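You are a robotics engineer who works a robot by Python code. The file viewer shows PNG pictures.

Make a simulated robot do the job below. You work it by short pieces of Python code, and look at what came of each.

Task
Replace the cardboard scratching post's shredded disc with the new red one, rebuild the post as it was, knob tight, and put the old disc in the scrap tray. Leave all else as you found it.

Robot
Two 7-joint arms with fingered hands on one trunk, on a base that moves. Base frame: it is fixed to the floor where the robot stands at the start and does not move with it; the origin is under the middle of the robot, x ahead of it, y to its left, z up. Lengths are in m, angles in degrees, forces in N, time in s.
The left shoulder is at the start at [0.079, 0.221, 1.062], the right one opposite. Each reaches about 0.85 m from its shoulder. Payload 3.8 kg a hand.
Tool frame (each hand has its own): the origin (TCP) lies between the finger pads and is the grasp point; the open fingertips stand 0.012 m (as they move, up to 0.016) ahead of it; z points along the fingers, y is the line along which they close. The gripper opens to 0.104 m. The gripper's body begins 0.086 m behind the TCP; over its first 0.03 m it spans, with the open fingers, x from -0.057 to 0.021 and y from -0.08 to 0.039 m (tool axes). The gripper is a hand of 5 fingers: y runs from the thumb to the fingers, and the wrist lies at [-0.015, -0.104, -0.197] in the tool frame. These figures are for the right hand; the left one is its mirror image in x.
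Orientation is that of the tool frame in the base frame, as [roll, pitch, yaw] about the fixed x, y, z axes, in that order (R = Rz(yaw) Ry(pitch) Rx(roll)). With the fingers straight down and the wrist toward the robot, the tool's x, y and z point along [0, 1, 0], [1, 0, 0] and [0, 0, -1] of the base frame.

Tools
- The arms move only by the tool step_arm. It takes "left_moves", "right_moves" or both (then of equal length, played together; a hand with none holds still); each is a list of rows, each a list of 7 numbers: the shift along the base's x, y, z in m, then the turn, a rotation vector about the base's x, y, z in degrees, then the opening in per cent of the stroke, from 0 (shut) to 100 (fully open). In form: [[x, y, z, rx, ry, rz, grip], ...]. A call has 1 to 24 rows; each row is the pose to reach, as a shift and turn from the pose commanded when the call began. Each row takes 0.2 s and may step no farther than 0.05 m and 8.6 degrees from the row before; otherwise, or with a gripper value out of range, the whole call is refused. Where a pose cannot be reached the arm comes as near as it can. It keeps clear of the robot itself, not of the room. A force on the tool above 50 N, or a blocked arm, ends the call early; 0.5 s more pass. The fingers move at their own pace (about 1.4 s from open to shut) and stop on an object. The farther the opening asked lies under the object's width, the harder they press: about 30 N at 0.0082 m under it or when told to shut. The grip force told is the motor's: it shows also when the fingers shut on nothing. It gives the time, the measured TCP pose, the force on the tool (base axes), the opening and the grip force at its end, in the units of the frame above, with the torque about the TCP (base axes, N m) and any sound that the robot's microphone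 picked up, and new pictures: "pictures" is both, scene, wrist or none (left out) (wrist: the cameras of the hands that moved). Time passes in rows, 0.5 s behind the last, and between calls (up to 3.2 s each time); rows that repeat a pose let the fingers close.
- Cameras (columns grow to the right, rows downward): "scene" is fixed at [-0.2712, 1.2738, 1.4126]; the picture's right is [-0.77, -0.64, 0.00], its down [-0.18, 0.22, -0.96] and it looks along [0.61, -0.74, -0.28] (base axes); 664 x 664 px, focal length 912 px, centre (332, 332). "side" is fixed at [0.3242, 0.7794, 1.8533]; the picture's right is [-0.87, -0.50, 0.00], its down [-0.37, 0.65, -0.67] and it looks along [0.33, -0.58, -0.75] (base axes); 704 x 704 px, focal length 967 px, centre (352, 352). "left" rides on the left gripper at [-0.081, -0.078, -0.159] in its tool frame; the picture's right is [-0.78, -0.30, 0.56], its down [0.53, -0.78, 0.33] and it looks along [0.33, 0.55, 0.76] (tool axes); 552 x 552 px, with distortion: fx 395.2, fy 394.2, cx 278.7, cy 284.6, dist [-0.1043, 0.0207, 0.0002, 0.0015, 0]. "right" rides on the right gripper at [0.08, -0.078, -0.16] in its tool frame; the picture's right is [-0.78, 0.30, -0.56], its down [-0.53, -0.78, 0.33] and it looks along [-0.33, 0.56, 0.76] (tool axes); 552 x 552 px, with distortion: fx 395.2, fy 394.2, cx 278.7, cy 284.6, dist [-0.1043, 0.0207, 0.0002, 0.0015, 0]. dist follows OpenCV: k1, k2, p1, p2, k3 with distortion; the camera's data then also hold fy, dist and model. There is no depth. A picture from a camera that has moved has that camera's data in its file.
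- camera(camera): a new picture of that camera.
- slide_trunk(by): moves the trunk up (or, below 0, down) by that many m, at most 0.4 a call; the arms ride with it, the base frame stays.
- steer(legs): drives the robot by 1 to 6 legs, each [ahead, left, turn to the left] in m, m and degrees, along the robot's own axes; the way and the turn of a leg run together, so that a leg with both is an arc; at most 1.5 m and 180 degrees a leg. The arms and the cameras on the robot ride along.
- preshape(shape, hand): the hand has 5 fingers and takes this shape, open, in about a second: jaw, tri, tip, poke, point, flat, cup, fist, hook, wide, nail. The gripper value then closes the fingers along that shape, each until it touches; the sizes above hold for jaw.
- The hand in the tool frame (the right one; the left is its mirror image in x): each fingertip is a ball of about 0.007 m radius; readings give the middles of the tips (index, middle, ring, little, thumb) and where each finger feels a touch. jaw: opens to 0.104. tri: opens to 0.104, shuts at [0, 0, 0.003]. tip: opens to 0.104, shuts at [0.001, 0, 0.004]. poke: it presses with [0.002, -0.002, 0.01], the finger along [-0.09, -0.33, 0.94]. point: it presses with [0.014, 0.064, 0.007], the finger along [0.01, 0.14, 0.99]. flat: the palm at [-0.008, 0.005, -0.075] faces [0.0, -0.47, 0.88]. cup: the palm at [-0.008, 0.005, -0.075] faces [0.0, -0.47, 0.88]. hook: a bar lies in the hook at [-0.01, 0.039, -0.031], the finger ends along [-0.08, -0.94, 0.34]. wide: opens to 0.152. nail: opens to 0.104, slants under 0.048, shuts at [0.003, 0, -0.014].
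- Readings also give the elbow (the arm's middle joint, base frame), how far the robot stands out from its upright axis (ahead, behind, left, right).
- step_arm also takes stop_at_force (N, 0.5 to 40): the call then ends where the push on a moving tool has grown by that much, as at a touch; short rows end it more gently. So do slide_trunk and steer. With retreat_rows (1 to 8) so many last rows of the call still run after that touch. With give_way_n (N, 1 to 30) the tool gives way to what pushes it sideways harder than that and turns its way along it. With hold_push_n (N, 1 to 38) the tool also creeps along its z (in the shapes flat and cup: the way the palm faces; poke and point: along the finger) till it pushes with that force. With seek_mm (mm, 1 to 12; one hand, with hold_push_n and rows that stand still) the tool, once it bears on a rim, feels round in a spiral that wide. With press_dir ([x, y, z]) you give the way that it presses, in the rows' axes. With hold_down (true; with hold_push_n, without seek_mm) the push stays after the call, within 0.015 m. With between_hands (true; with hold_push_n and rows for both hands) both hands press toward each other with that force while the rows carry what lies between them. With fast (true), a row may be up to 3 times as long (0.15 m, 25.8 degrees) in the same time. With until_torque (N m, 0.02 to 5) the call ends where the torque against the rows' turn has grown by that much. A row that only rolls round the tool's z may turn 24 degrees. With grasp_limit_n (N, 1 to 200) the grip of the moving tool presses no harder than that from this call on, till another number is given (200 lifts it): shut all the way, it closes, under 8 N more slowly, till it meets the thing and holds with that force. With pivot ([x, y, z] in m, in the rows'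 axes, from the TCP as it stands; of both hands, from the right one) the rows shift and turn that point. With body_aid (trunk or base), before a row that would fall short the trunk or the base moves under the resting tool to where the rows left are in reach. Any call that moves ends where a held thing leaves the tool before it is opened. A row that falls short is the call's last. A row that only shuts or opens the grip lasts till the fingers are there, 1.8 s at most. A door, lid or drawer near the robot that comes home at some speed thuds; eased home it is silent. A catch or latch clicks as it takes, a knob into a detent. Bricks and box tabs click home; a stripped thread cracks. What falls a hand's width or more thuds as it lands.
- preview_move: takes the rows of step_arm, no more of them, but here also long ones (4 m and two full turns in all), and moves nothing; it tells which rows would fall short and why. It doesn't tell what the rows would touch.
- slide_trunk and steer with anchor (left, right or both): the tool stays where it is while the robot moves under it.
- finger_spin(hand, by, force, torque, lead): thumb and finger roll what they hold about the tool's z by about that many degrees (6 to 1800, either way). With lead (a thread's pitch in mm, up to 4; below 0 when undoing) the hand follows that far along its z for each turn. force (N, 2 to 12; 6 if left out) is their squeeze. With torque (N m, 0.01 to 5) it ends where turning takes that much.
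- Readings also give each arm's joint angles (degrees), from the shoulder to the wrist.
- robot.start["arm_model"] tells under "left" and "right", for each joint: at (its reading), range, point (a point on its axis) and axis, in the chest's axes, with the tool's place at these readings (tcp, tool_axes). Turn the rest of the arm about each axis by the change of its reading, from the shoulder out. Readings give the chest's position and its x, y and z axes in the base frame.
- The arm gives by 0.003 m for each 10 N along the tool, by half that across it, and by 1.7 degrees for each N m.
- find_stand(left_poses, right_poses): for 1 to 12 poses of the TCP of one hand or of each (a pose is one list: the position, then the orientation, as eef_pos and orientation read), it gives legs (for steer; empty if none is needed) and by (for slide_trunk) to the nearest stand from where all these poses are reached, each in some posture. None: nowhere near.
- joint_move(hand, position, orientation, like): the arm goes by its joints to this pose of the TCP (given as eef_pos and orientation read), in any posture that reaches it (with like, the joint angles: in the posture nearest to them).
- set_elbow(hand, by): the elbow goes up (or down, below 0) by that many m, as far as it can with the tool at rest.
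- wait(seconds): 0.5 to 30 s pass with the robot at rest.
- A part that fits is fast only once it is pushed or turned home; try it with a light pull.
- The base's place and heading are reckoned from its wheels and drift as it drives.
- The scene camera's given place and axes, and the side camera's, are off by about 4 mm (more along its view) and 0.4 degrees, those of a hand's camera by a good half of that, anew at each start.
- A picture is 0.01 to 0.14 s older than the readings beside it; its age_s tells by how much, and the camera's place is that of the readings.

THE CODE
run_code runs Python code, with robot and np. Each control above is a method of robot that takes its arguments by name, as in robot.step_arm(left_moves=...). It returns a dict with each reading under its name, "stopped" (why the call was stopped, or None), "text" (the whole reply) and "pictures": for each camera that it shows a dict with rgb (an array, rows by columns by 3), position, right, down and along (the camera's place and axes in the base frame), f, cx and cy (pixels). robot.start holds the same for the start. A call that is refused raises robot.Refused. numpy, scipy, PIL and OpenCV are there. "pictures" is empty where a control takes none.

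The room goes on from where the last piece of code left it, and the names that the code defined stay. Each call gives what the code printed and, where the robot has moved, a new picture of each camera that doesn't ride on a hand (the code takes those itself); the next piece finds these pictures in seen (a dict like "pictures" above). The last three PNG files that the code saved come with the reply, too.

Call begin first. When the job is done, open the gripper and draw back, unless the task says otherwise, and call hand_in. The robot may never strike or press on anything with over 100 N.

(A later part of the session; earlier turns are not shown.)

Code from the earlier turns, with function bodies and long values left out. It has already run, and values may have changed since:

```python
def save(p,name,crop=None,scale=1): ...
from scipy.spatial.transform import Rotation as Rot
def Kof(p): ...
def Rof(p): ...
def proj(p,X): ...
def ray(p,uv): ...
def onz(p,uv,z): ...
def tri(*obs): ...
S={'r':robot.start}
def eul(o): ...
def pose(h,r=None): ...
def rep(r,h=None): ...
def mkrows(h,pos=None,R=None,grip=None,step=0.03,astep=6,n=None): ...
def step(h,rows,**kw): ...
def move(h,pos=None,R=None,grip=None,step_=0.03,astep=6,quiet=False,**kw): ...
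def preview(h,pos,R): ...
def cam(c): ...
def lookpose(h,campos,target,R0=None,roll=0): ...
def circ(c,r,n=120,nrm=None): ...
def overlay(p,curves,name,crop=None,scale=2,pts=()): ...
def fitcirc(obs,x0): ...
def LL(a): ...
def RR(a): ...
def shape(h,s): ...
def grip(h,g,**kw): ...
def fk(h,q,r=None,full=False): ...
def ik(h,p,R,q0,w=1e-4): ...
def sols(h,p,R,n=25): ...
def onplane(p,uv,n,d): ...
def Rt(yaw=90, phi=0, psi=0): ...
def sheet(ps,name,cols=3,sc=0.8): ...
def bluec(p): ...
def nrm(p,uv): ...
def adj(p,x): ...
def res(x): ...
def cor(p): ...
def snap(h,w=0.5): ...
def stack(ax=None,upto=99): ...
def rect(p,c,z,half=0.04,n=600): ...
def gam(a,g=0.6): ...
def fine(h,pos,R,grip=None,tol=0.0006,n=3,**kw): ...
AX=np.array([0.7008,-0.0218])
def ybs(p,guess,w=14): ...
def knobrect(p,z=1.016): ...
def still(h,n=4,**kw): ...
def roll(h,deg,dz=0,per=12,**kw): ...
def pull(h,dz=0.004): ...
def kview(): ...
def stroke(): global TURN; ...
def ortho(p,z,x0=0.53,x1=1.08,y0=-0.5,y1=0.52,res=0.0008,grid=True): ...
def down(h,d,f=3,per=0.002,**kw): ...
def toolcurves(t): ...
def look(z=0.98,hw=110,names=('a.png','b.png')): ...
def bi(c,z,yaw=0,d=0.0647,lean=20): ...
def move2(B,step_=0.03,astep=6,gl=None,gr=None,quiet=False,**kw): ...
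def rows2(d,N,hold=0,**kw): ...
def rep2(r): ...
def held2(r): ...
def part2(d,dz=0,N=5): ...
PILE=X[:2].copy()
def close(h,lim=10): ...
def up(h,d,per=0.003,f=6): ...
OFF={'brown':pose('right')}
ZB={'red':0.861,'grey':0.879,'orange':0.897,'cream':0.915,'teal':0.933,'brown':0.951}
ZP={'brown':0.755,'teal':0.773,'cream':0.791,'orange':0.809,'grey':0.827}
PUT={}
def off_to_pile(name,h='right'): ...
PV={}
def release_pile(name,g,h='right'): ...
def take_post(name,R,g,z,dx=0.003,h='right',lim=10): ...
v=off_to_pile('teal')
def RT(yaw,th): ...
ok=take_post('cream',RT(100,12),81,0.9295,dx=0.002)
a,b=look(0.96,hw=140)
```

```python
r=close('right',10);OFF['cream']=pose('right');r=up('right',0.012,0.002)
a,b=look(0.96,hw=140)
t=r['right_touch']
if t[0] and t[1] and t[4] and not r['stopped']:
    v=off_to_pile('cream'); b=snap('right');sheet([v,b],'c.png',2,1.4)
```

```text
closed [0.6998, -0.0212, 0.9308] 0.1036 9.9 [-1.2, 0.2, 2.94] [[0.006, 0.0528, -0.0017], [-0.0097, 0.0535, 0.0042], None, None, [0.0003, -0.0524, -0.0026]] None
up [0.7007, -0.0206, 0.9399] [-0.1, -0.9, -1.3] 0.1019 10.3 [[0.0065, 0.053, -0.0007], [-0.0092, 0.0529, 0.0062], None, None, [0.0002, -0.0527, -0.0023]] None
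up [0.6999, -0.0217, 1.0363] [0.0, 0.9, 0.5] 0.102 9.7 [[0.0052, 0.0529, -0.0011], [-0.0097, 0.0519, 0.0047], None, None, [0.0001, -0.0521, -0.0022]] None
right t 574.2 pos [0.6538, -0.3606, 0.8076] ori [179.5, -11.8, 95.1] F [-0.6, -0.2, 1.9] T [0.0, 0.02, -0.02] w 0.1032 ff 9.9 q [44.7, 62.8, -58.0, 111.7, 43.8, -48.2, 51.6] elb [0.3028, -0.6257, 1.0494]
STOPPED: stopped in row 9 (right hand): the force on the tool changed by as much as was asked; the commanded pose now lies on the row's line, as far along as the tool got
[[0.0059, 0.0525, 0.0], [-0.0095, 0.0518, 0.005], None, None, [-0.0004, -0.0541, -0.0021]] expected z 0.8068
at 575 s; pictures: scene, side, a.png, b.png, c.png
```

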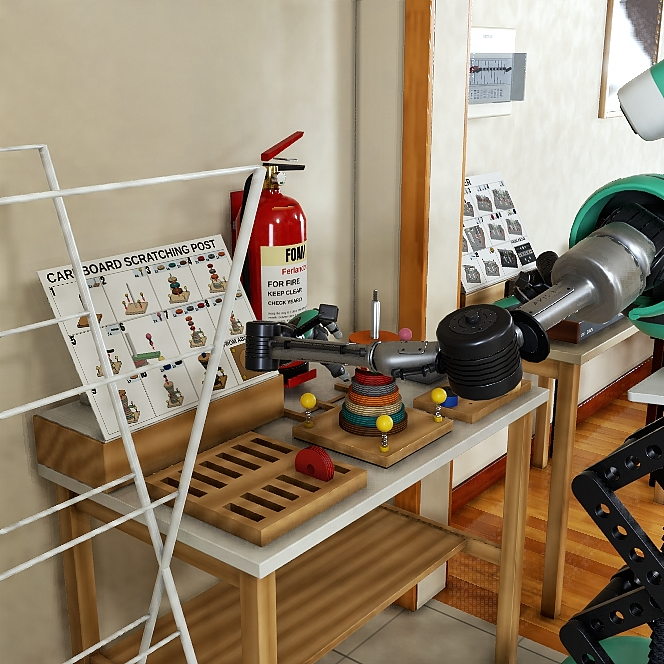

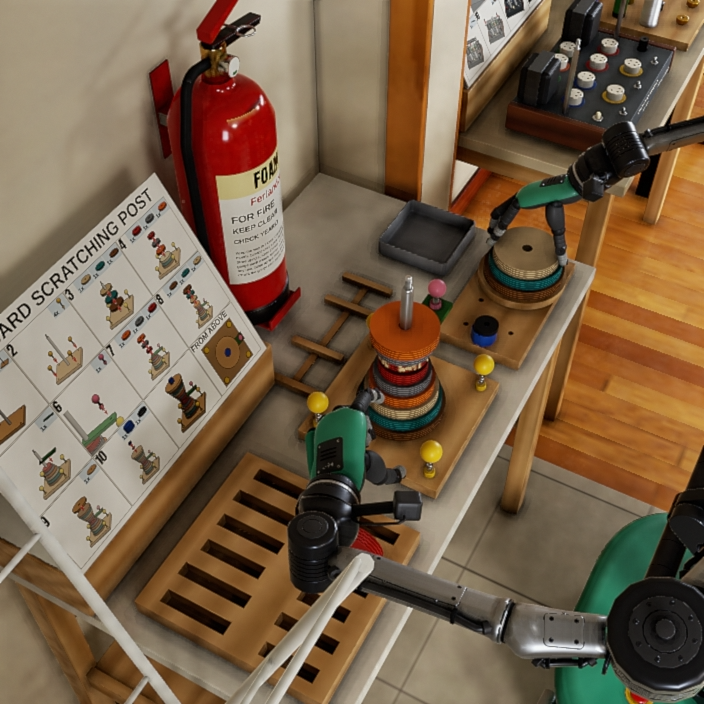

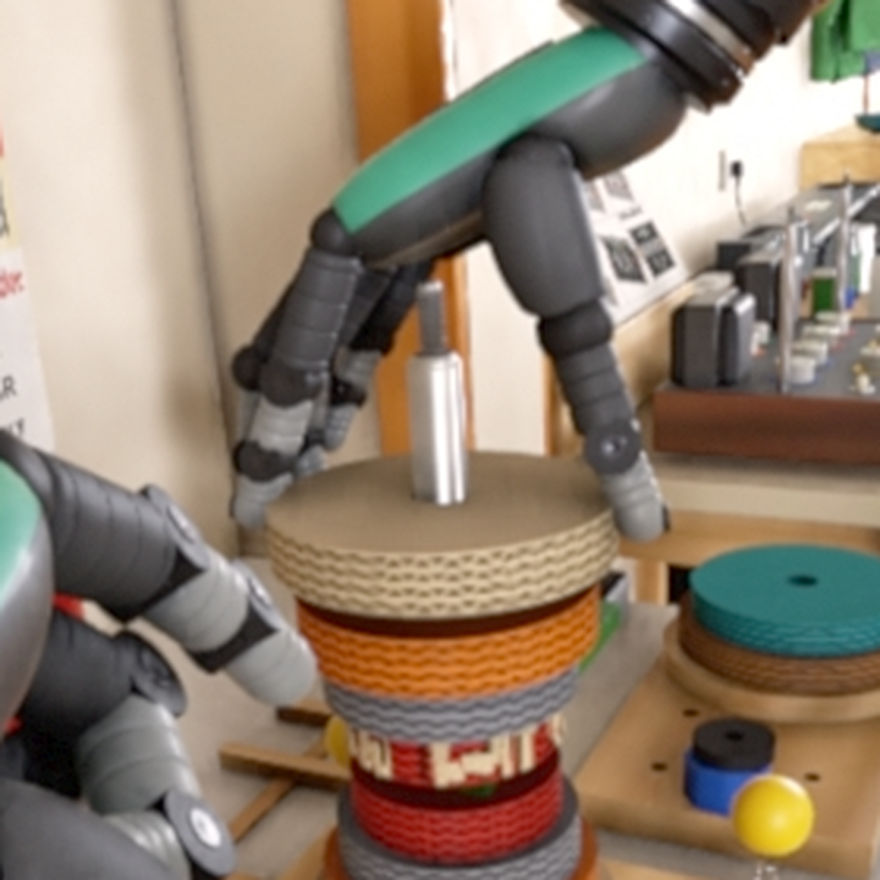

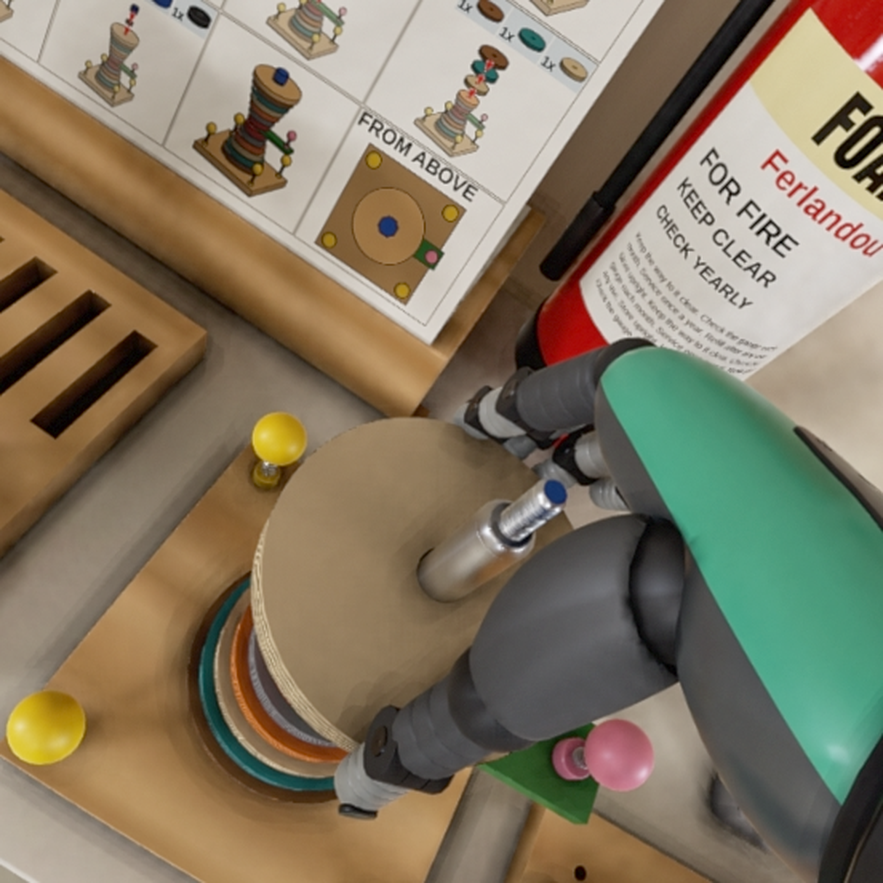

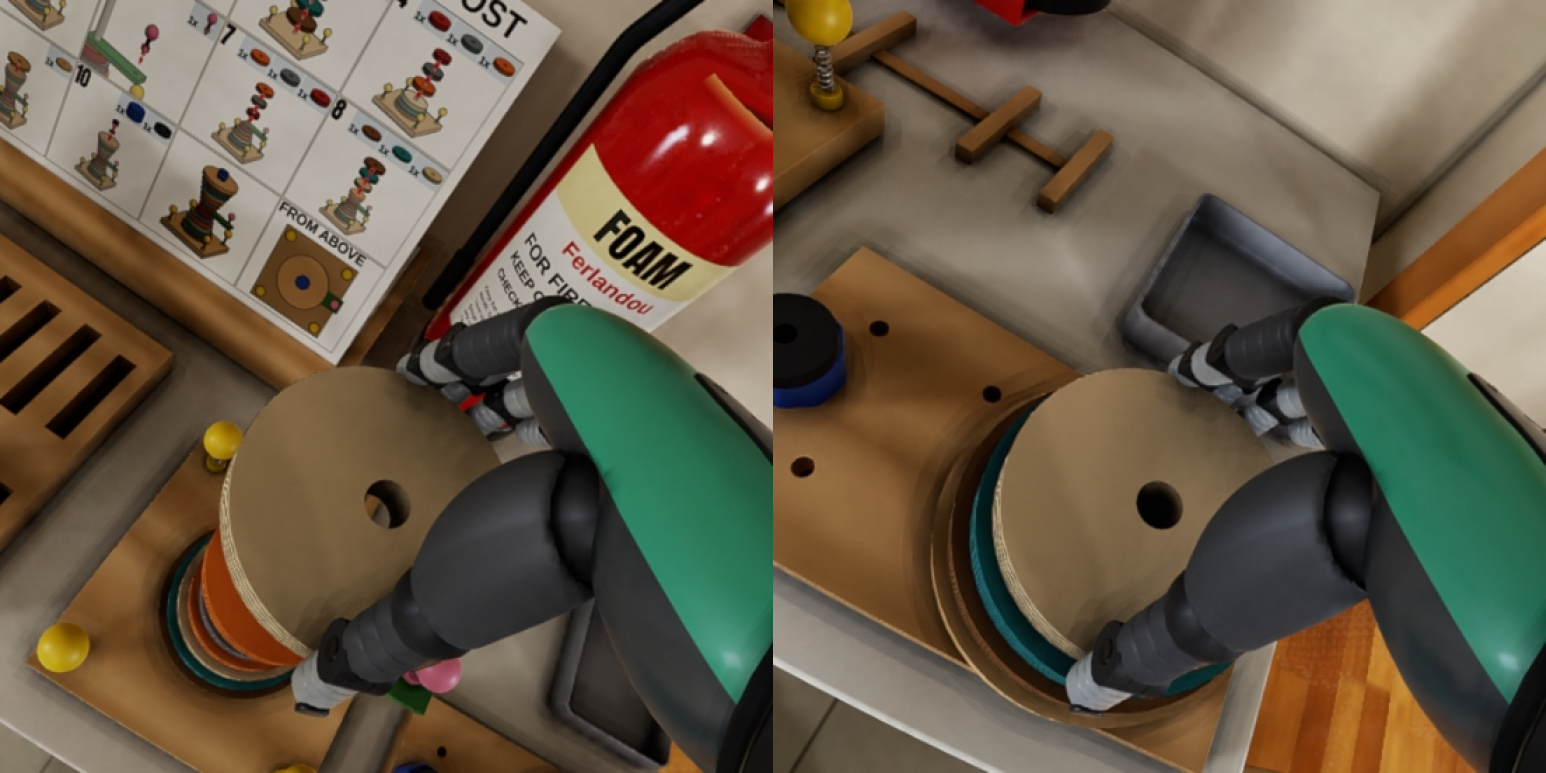

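```python
release_pile('cream',81)
shape('right','tri')
ok=take_post('orange',RT(100,25),100,0.912,dx=-0.001)
print(S['r']['right_fingertips'])
a,b=look(0.95,hw=140)
```

```text
right t 593.3 pos [0.7017, -0.0228, 0.9124] ori [-179.9, -25.4, 100.5] F [0.0, 0.6, -0.4] T [0.0, -0.01, -0.01] w 0.1015 ff 0.0 q [67.0, 12.4, -66.1, 86.2, 40.6, -62.8, 64.5] elb [0.4528, -0.4174, 1.0284]
None
[[0.0088, 0.0579, 0.0028], [-0.0084, 0.0585, 0.0047], [-0.0251, -0.0068, -0.0564], [-0.0357, -0.0093, -0.0604], [0.0019, -0.06, 0.0019]]
at 594 s; pictures: scene, side, a.png, b.png
```

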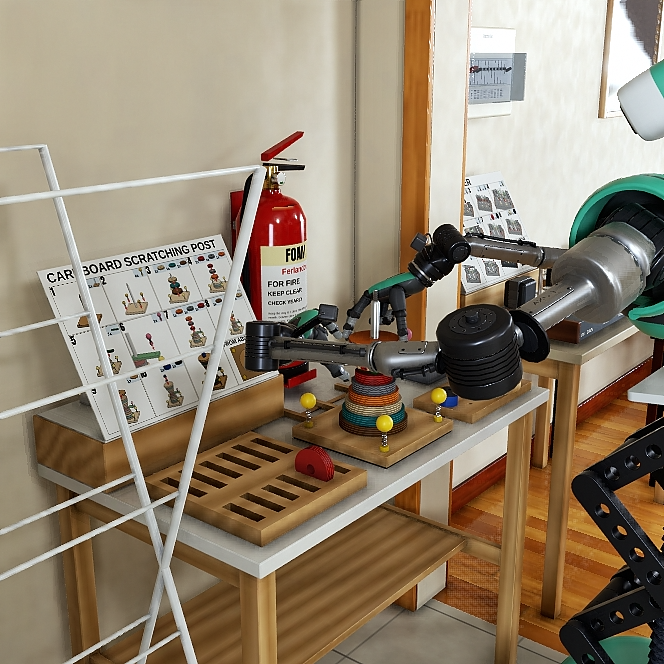

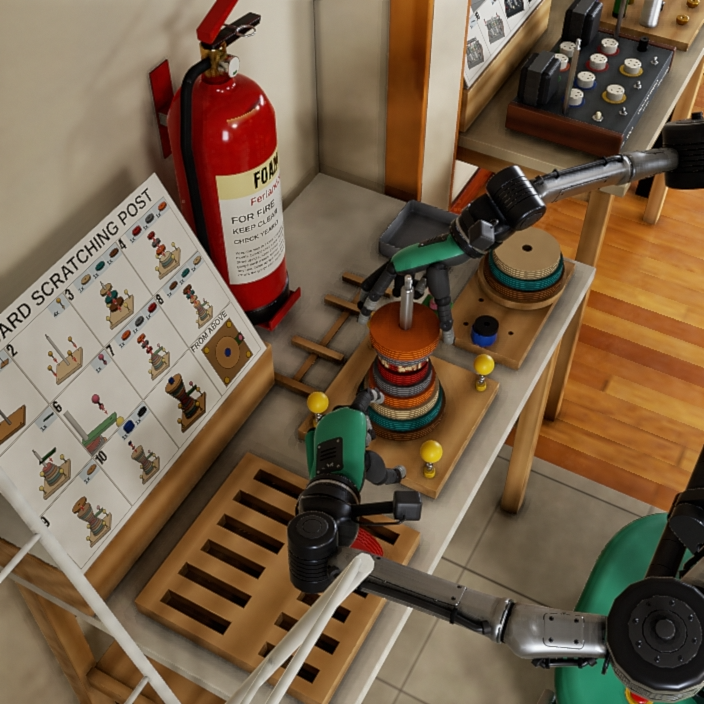

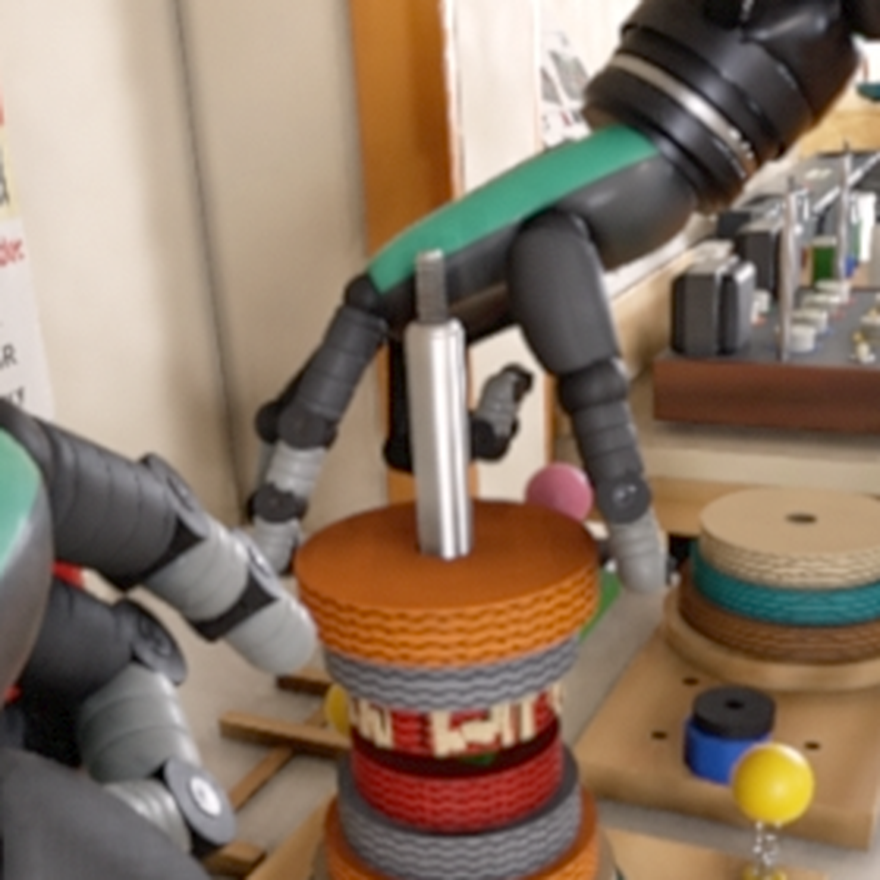

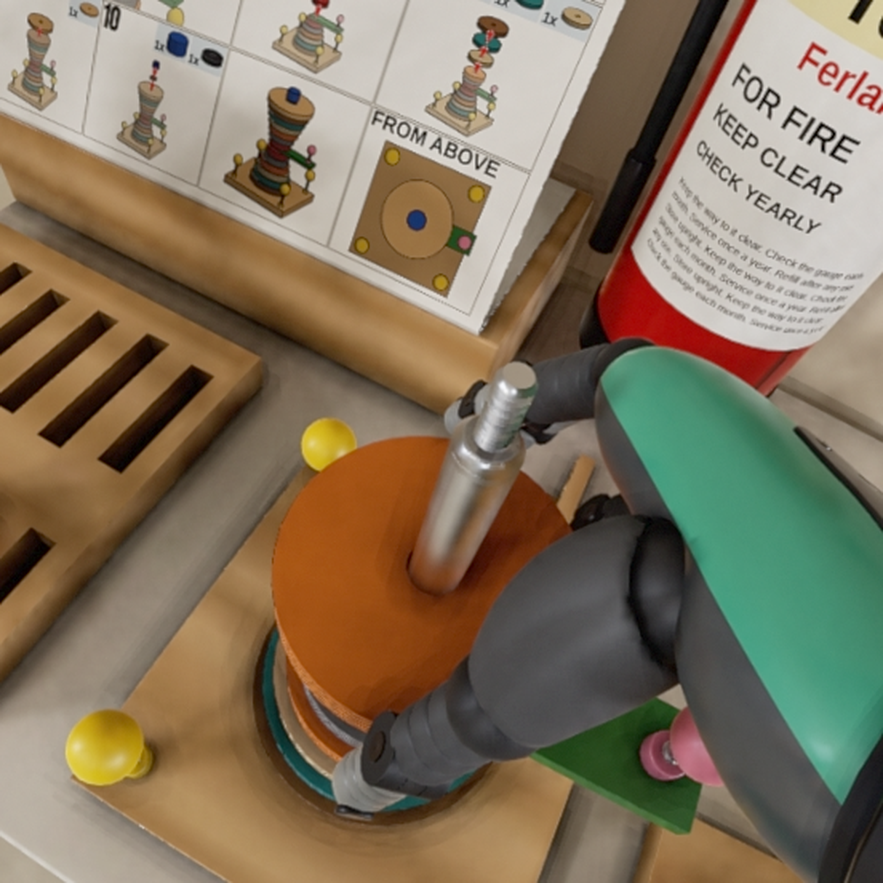

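```python
step('right',[[-0.0007,0,-0.001,0,0,0,100]])
r=close('right',10);OFF['orange']=pose('right');r=up('right',0.012,0.002)
a,b=look(0.95,hw=140)
t=r['right_touch']
if t[0] and t[1] and t[4] and not r['stopped']:
    v=off_to_pile('orange'); b=snap('right');sheet([v,b],'c.png',2,1.4)
```

```text
closed [0.7004, -0.0232, 0.9114] 0.0904 10.0 [0.15, 0.16, 0.22] [[0.009, 0.0473, 0.0003], [-0.0083, 0.0471, 0.0034], None, None, [-0.0001, -0.0454, -0.0027]] None
up [0.6993, -0.0228, 0.9236] [1.1, -0.1, 0.5] 0.0904 10.5 [[0.0081, 0.0473, 0.0001], [-0.0085, 0.0471, 0.0035], None, None, [-0.0001, -0.0471, -0.0031]] None
up [0.6998, -0.0236, 1.0335] [0.3, -0.5, -0.8] 0.0885 9.8 [[0.0078, 0.0461, 0.0003], [-0.0096, 0.0462, 0.0045], None, None, [0.0003, -0.0464, -0.002]] None
right t 616.6 pos [0.6566, -0.3618, 0.8214] ori [179.2, -24.7, 95.6] F [0.2, -0.1, 0.8] T [0.02, -0.05, 0.01] w 0.0903 ff 10.0 q [36.8, 65.3, -47.8, 108.8, 62.1, -38.8, 40.4] elb [0.283, -0.638, 1.0488]
STOPPED: stopped in row 9 (right hand): the force on the tool changed by as much as was asked; the commanded pose now lies on the row's line, as far along as the tool got
[[0.0093, 0.0459, 0.0011], [-0.0091, 0.0461, 0.0037], None, None, [-0.0006, -0.0466, -0.0024]] expected z 0.8234
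at 617 s; pictures: scene, side, a.png, b.png, c.png
```

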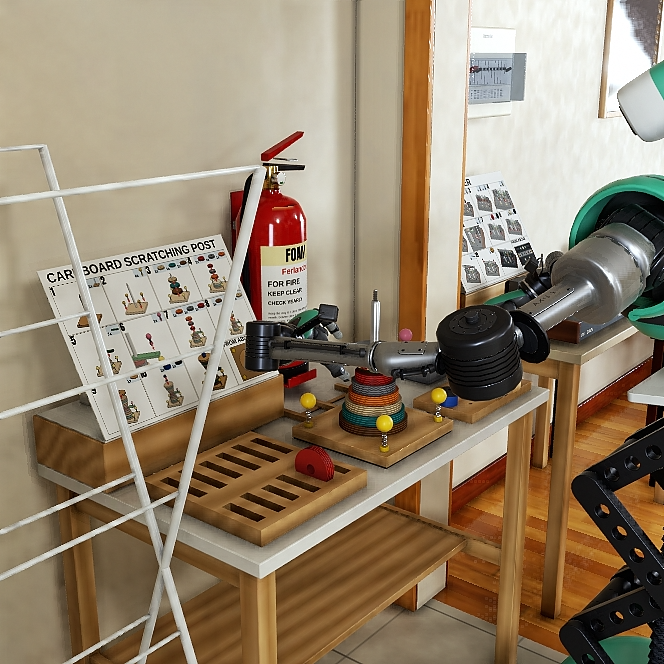

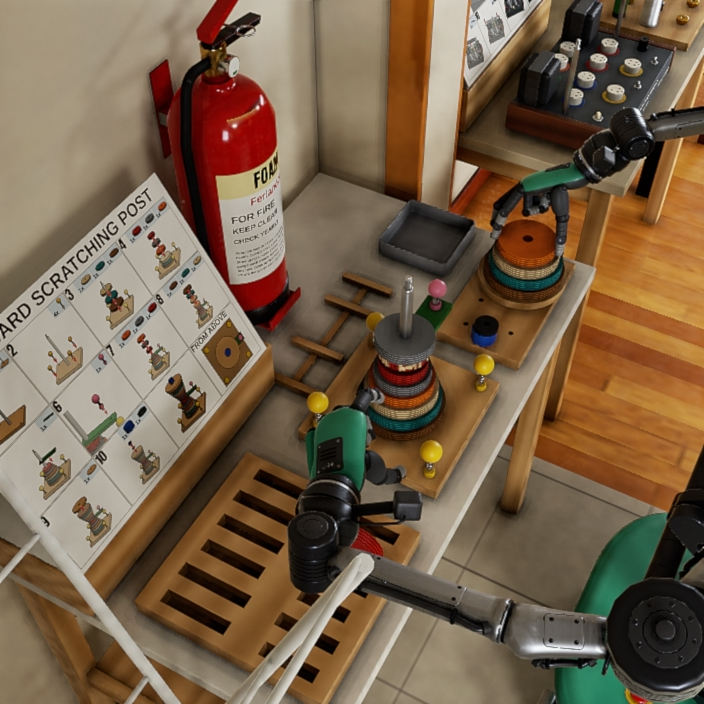

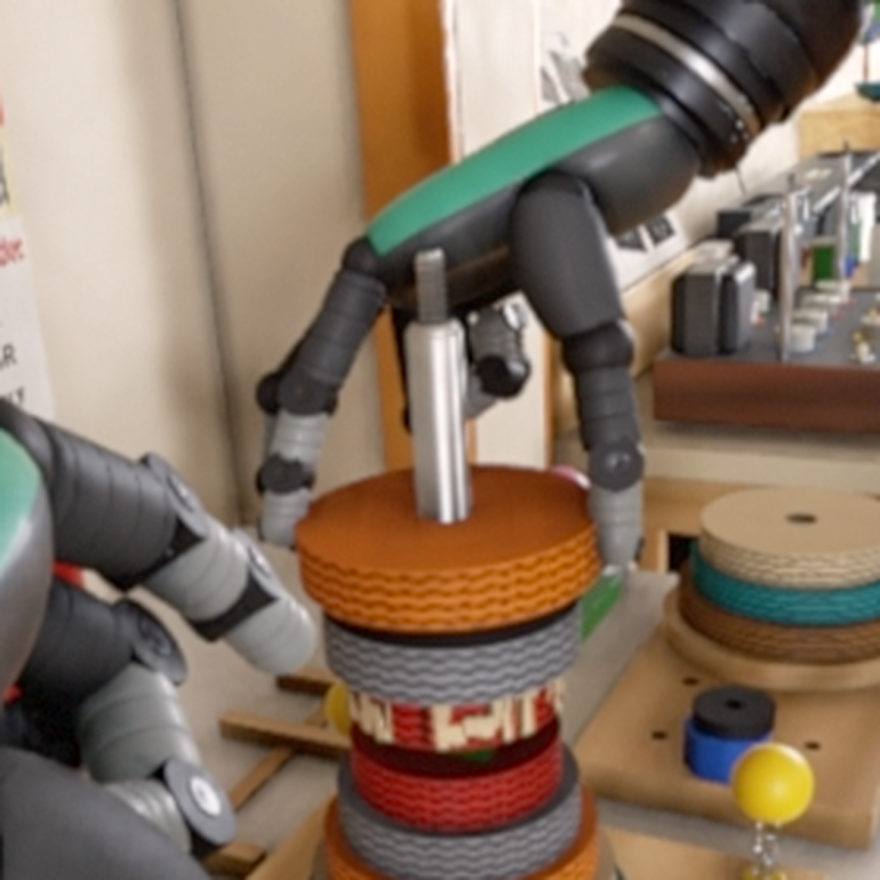

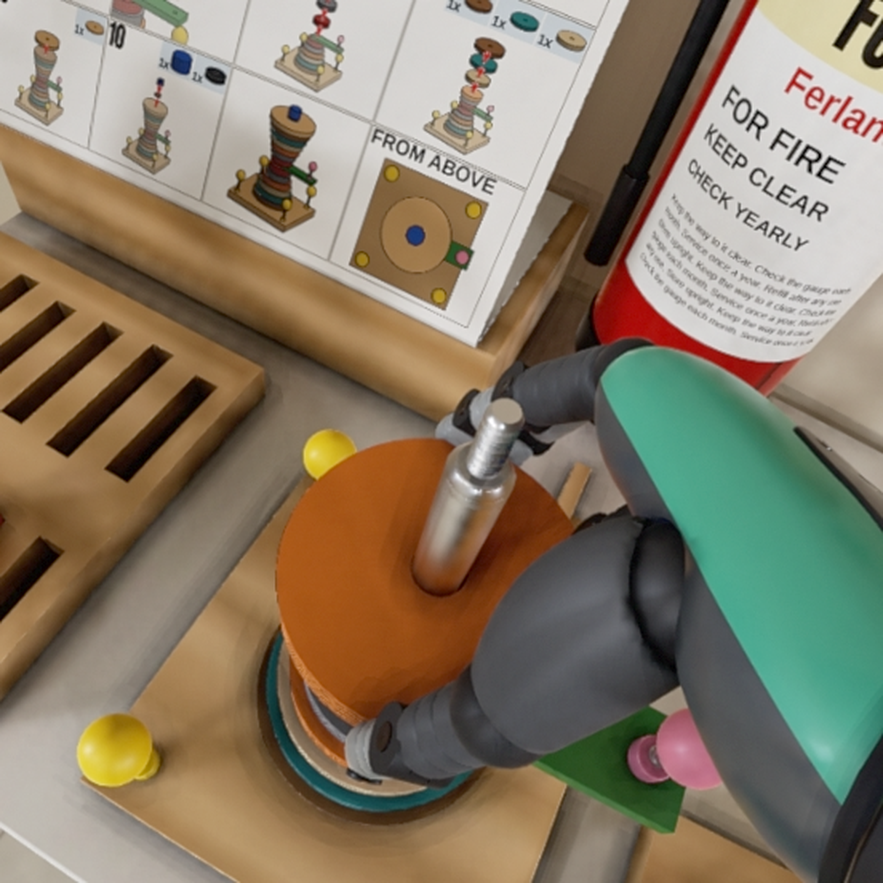

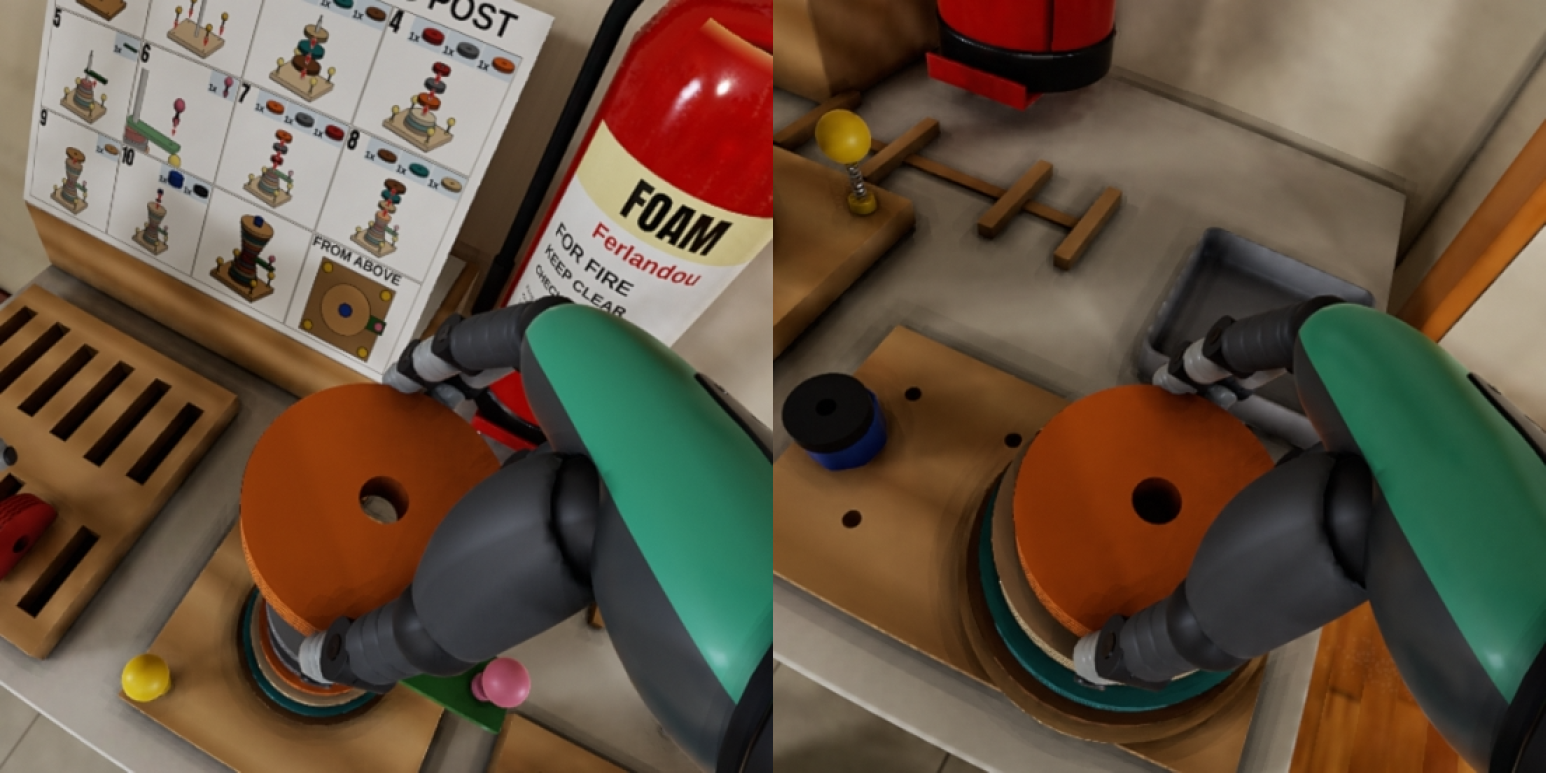

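```python
release_pile('orange',100)
ok=take_post('grey',RT(100,25),92,0.8935,dx=-0.001)
if ok:
    r=close('right',10);OFF['grey']=pose('right');r=up('right',0.012,0.002)
    t=r['right_touch']
a,b=look(0.93,hw=140)
if ok and t[0] and t[1] and t[4] and not r['stopped']:
    v=off_to_pile('grey'); b=snap('right');sheet([v,b],'c.png',2,1.4)
```

```text
right t 636.0 pos [0.7011, -0.0241, 0.8929] ori [180.0, -24.6, 99.7] F [-0.5, 0.8, -0.4] T [-0.01, -0.03, 0.01] w 0.0962 ff 0.0 q [66.0, 12.6, -67.5, 85.9, 38.4, -61.6, 65.8] elb [0.4508, -0.4192, 1.0202]
None
closed [0.7021, -0.0228, 0.8937] 0.0759 10.4 [-0.3, 0.27, 0.44] [[0.0079, 0.0398, 0.0029], [-0.0077, 0.0413, 0.0044], None, None, [0.0002, -0.0403, 0.0028]] None
up [0.7014, -0.0222, 0.905] [-0.6, -0.5, -1.3] 0.0755 10.6 [[0.0085, 0.04, 0.0025], [-0.0085, 0.0408, 0.0047], None, None, [0.0, -0.0405, 0.0036]] None
up [0.7011, -0.023, 1.0339] [-0.5, 0.7, -0.5] 0.0772 10.1 [[0.0079, 0.0403, 0.0037], [-0.0065, 0.0407, 0.0037], None, None, [0.0002, -0.0398, 0.0035]] None
right t 658.7 pos [0.657, -0.3612, 0.8398] ori [-180.0, -25.1, 95.6] F [1.4, 0.6, 0.7] T [0.04, -0.04, 0.01] w 0.0756 ff 10.1 q [38.0, 65.9, -46.3, 109.8, 64.8, -41.7, 39.7] elb [0.2825, -0.6375, 1.0521]
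STOPPED: stopped in row 10 (right hand): the force on the tool changed by as much as was asked; the commanded pose now lies on the row's line, as far along as the tool got
[[0.0083, 0.0395, 0.0047], [-0.0082, 0.0415, 0.0054], None, None, [-0.0002, -0.0405, 0.0029]] expected z 0.8417
at 659 s; pictures: scene, side, a.png, b.png, c.png
```

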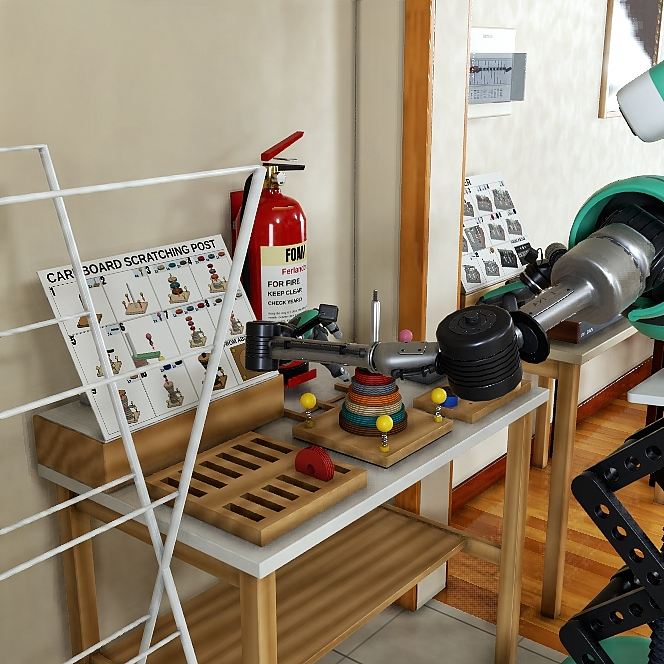

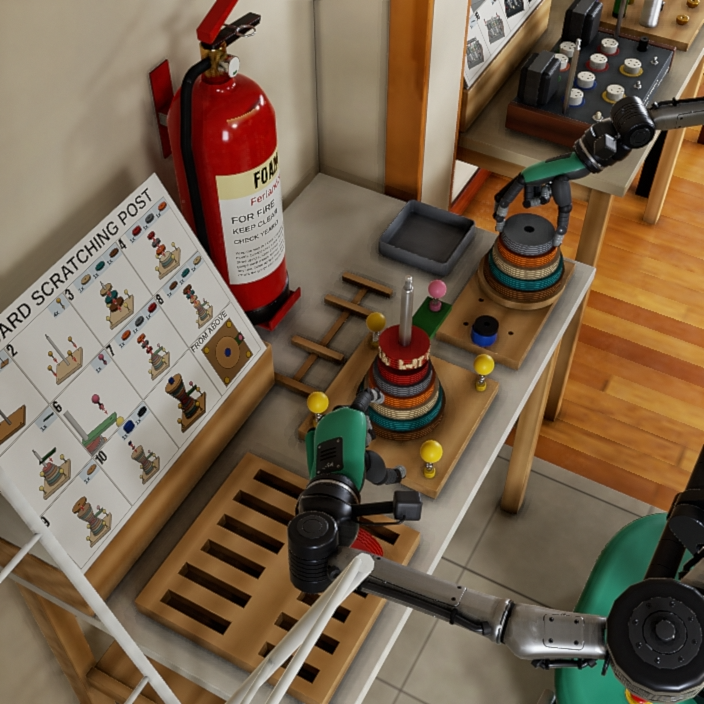

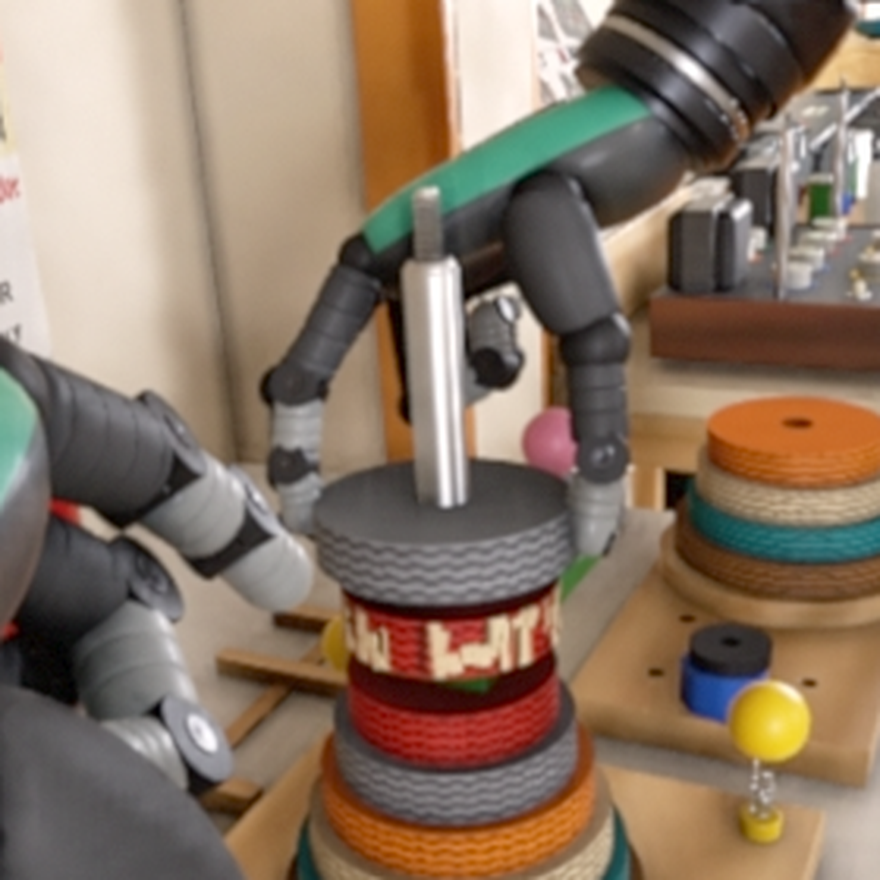

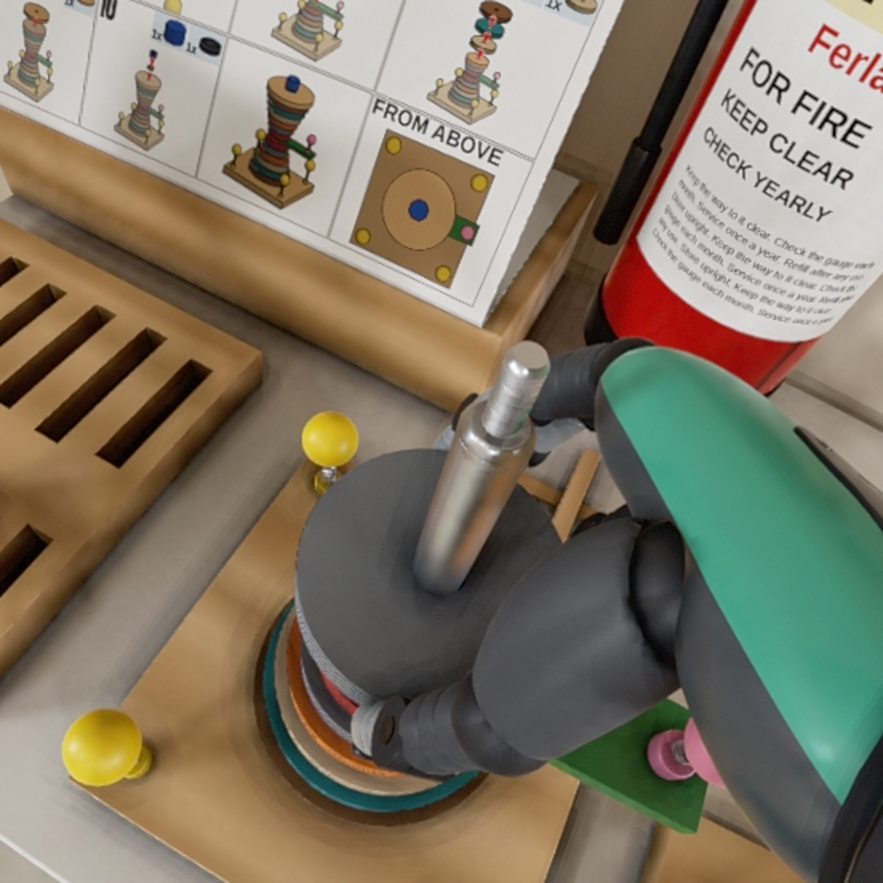

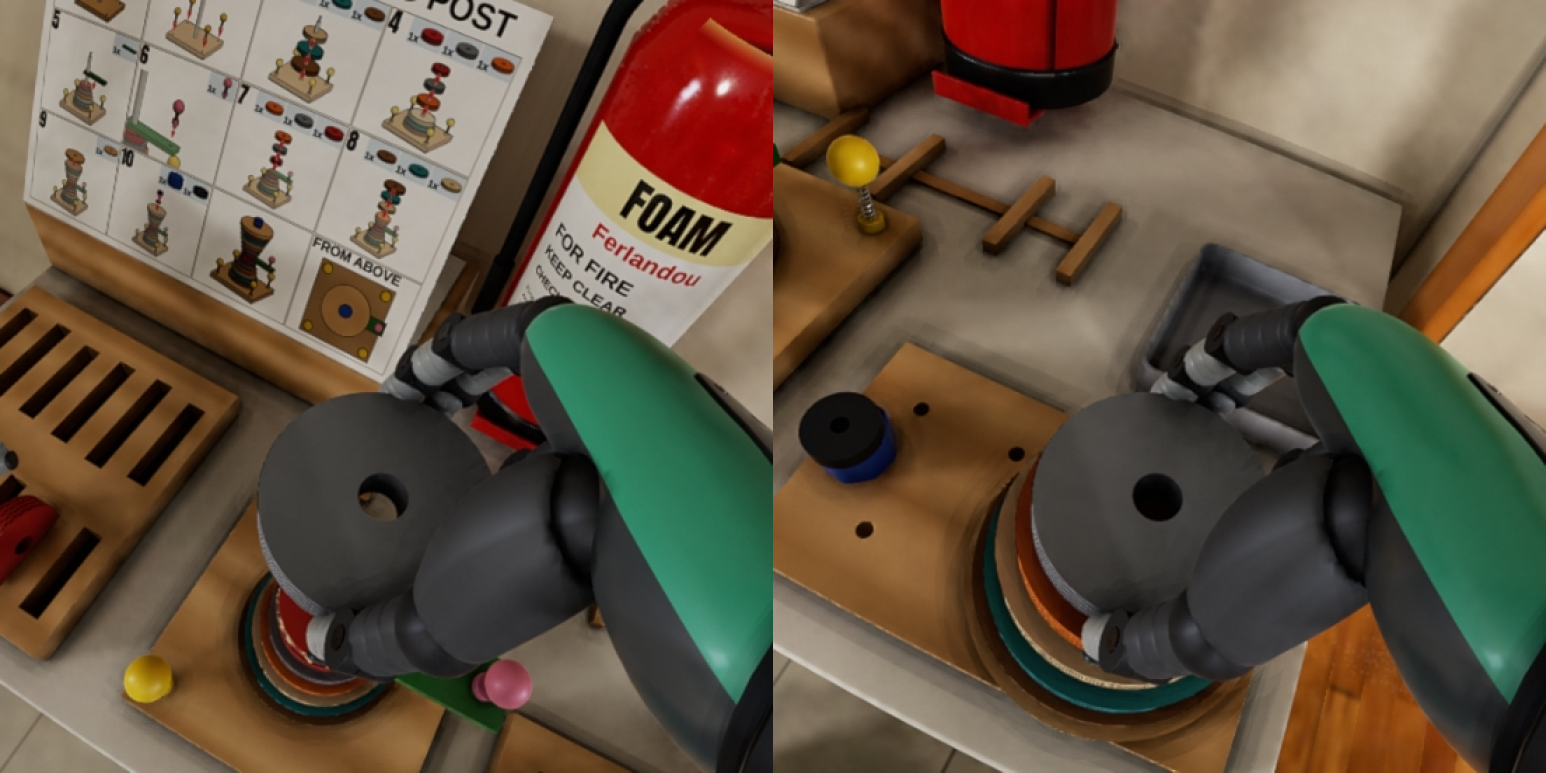

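```python
release_pile('grey',92)
ok=take_post('red',RT(100,25),84,0.8757,dx=-0.001)
a,b=look(0.92,hw=120)
```

```text
right t 678.6 pos [0.7014, -0.0224, 0.8759] ori [179.9, -25.2, 100.1] F [0.0, -0.2, -0.7] T [0.02, -0.03, 0.0] w 0.0877 ff 0.0 q [64.5, 12.3, -67.9, 84.4, 37.7, -59.1, 65.2] elb [0.4458, -0.4181, 1.0126]
None
at 679 s; pictures: scene, side, a.png, b.png
```

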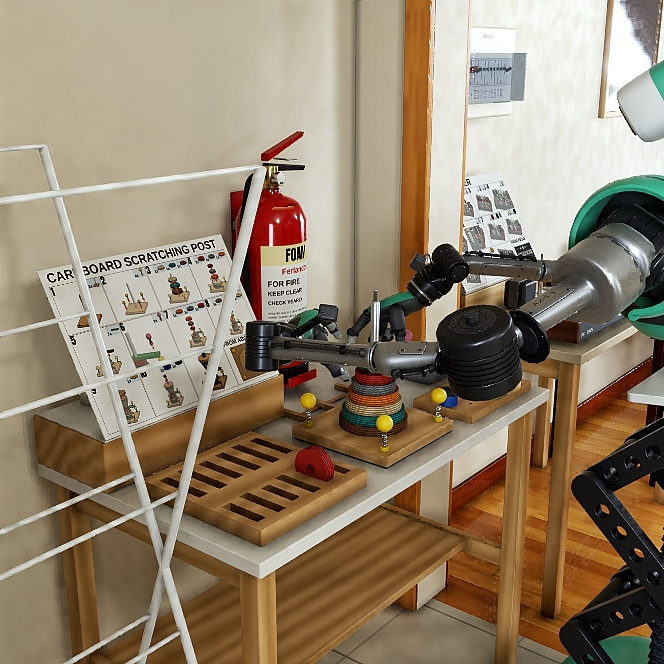

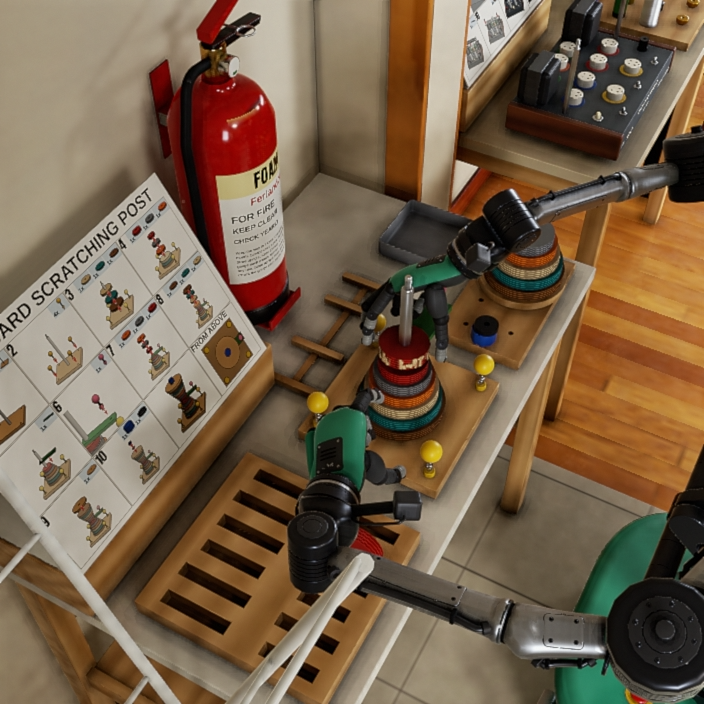

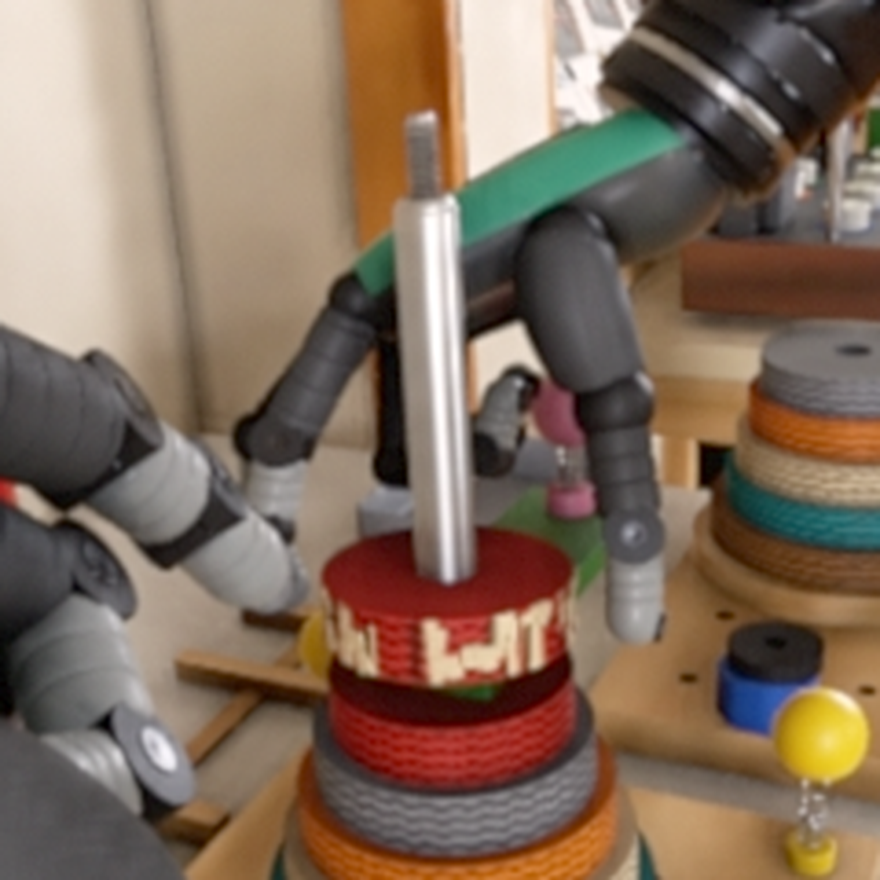

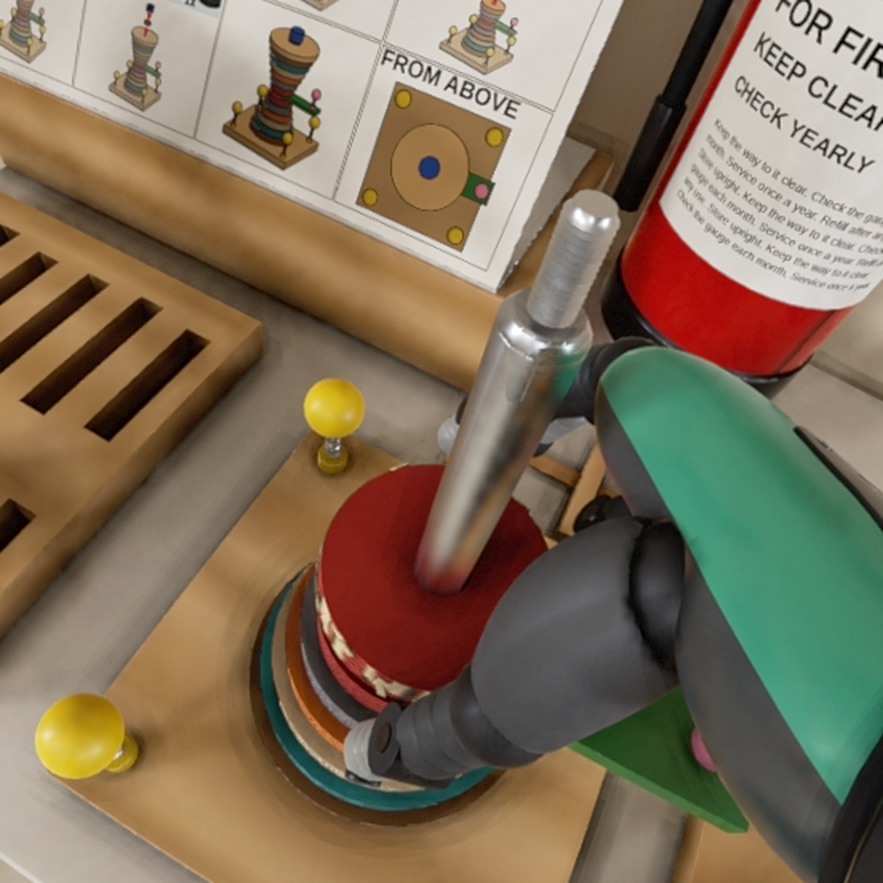

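```python
r=close('right',10);OFF['red']=pose('right');r=up('right',0.012,0.002)
t=r['right_touch'];assert t[0] and t[1] and t[4] and not r['stopped']
r=up('right',1.034-pose('right')[0][2],0.004);assert not r['stopped']
REDV=snap('right')
R=RT(92,25)
move('right',[0.78,-0.30,1.03],R,step_=0.025,quiet=True)
move('right',[0.835,-0.373,0.93],R,step_=0.025,quiet=True)
move('right',[0.835,-0.373,0.80],R,step_=0.02)
b=snap('right');a=snap('left')
overlay(b,[np.array([[0.8966,-0.3158,0.752],[0.8939,-0.4373,0.752],[0.7733,-0.4395,0.752],[0.775,-0.3183,0.752],[0.8966,-0.3158,0.752]])],'b.png',None,1.6);save(a,'a.png',scale=1.6)
```

```text
closed [0.7016, -0.0223, 0.8758] 0.064 10.3 [0.89, 0.1, 0.11] [[0.0078, 0.0331, 0.0047], [-0.0079, 0.0335, 0.0045], None, None, [0.0002, -0.0361, 0.0036]] None
up [0.7014, -0.0213, 0.8861] [1.6, 1.2, -0.7] 0.0647 10.2 [[0.0089, 0.0337, 0.0044], [-0.0079, 0.0338, 0.0052], None, None, [-0.0006, -0.0357, 0.003]] None
up [0.6994, -0.0203, 1.0358] [-0.1, -0.6, -0.1] 0.0642 10.6 [[0.0068, 0.0326, 0.0033], [-0.0079, 0.0334, 0.0043], None, None, [-0.0004, -0.0359, 0.0032]] None
right t 699.2 pos [0.8347, -0.3708, 0.8] ori [-179.9, -24.9, 91.8] F [0.1, -0.4, -0.5] T [-0.06, -0.03, 0.0] w 0.0642 ff 10.0 q [58.7, 31.7, -47.4, 54.7, 71.4, -45.5, 10.6] elb [0.4093, -0.5169, 1.0145]
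at 700 s; pictures: scene, side, b.png, a.png
```

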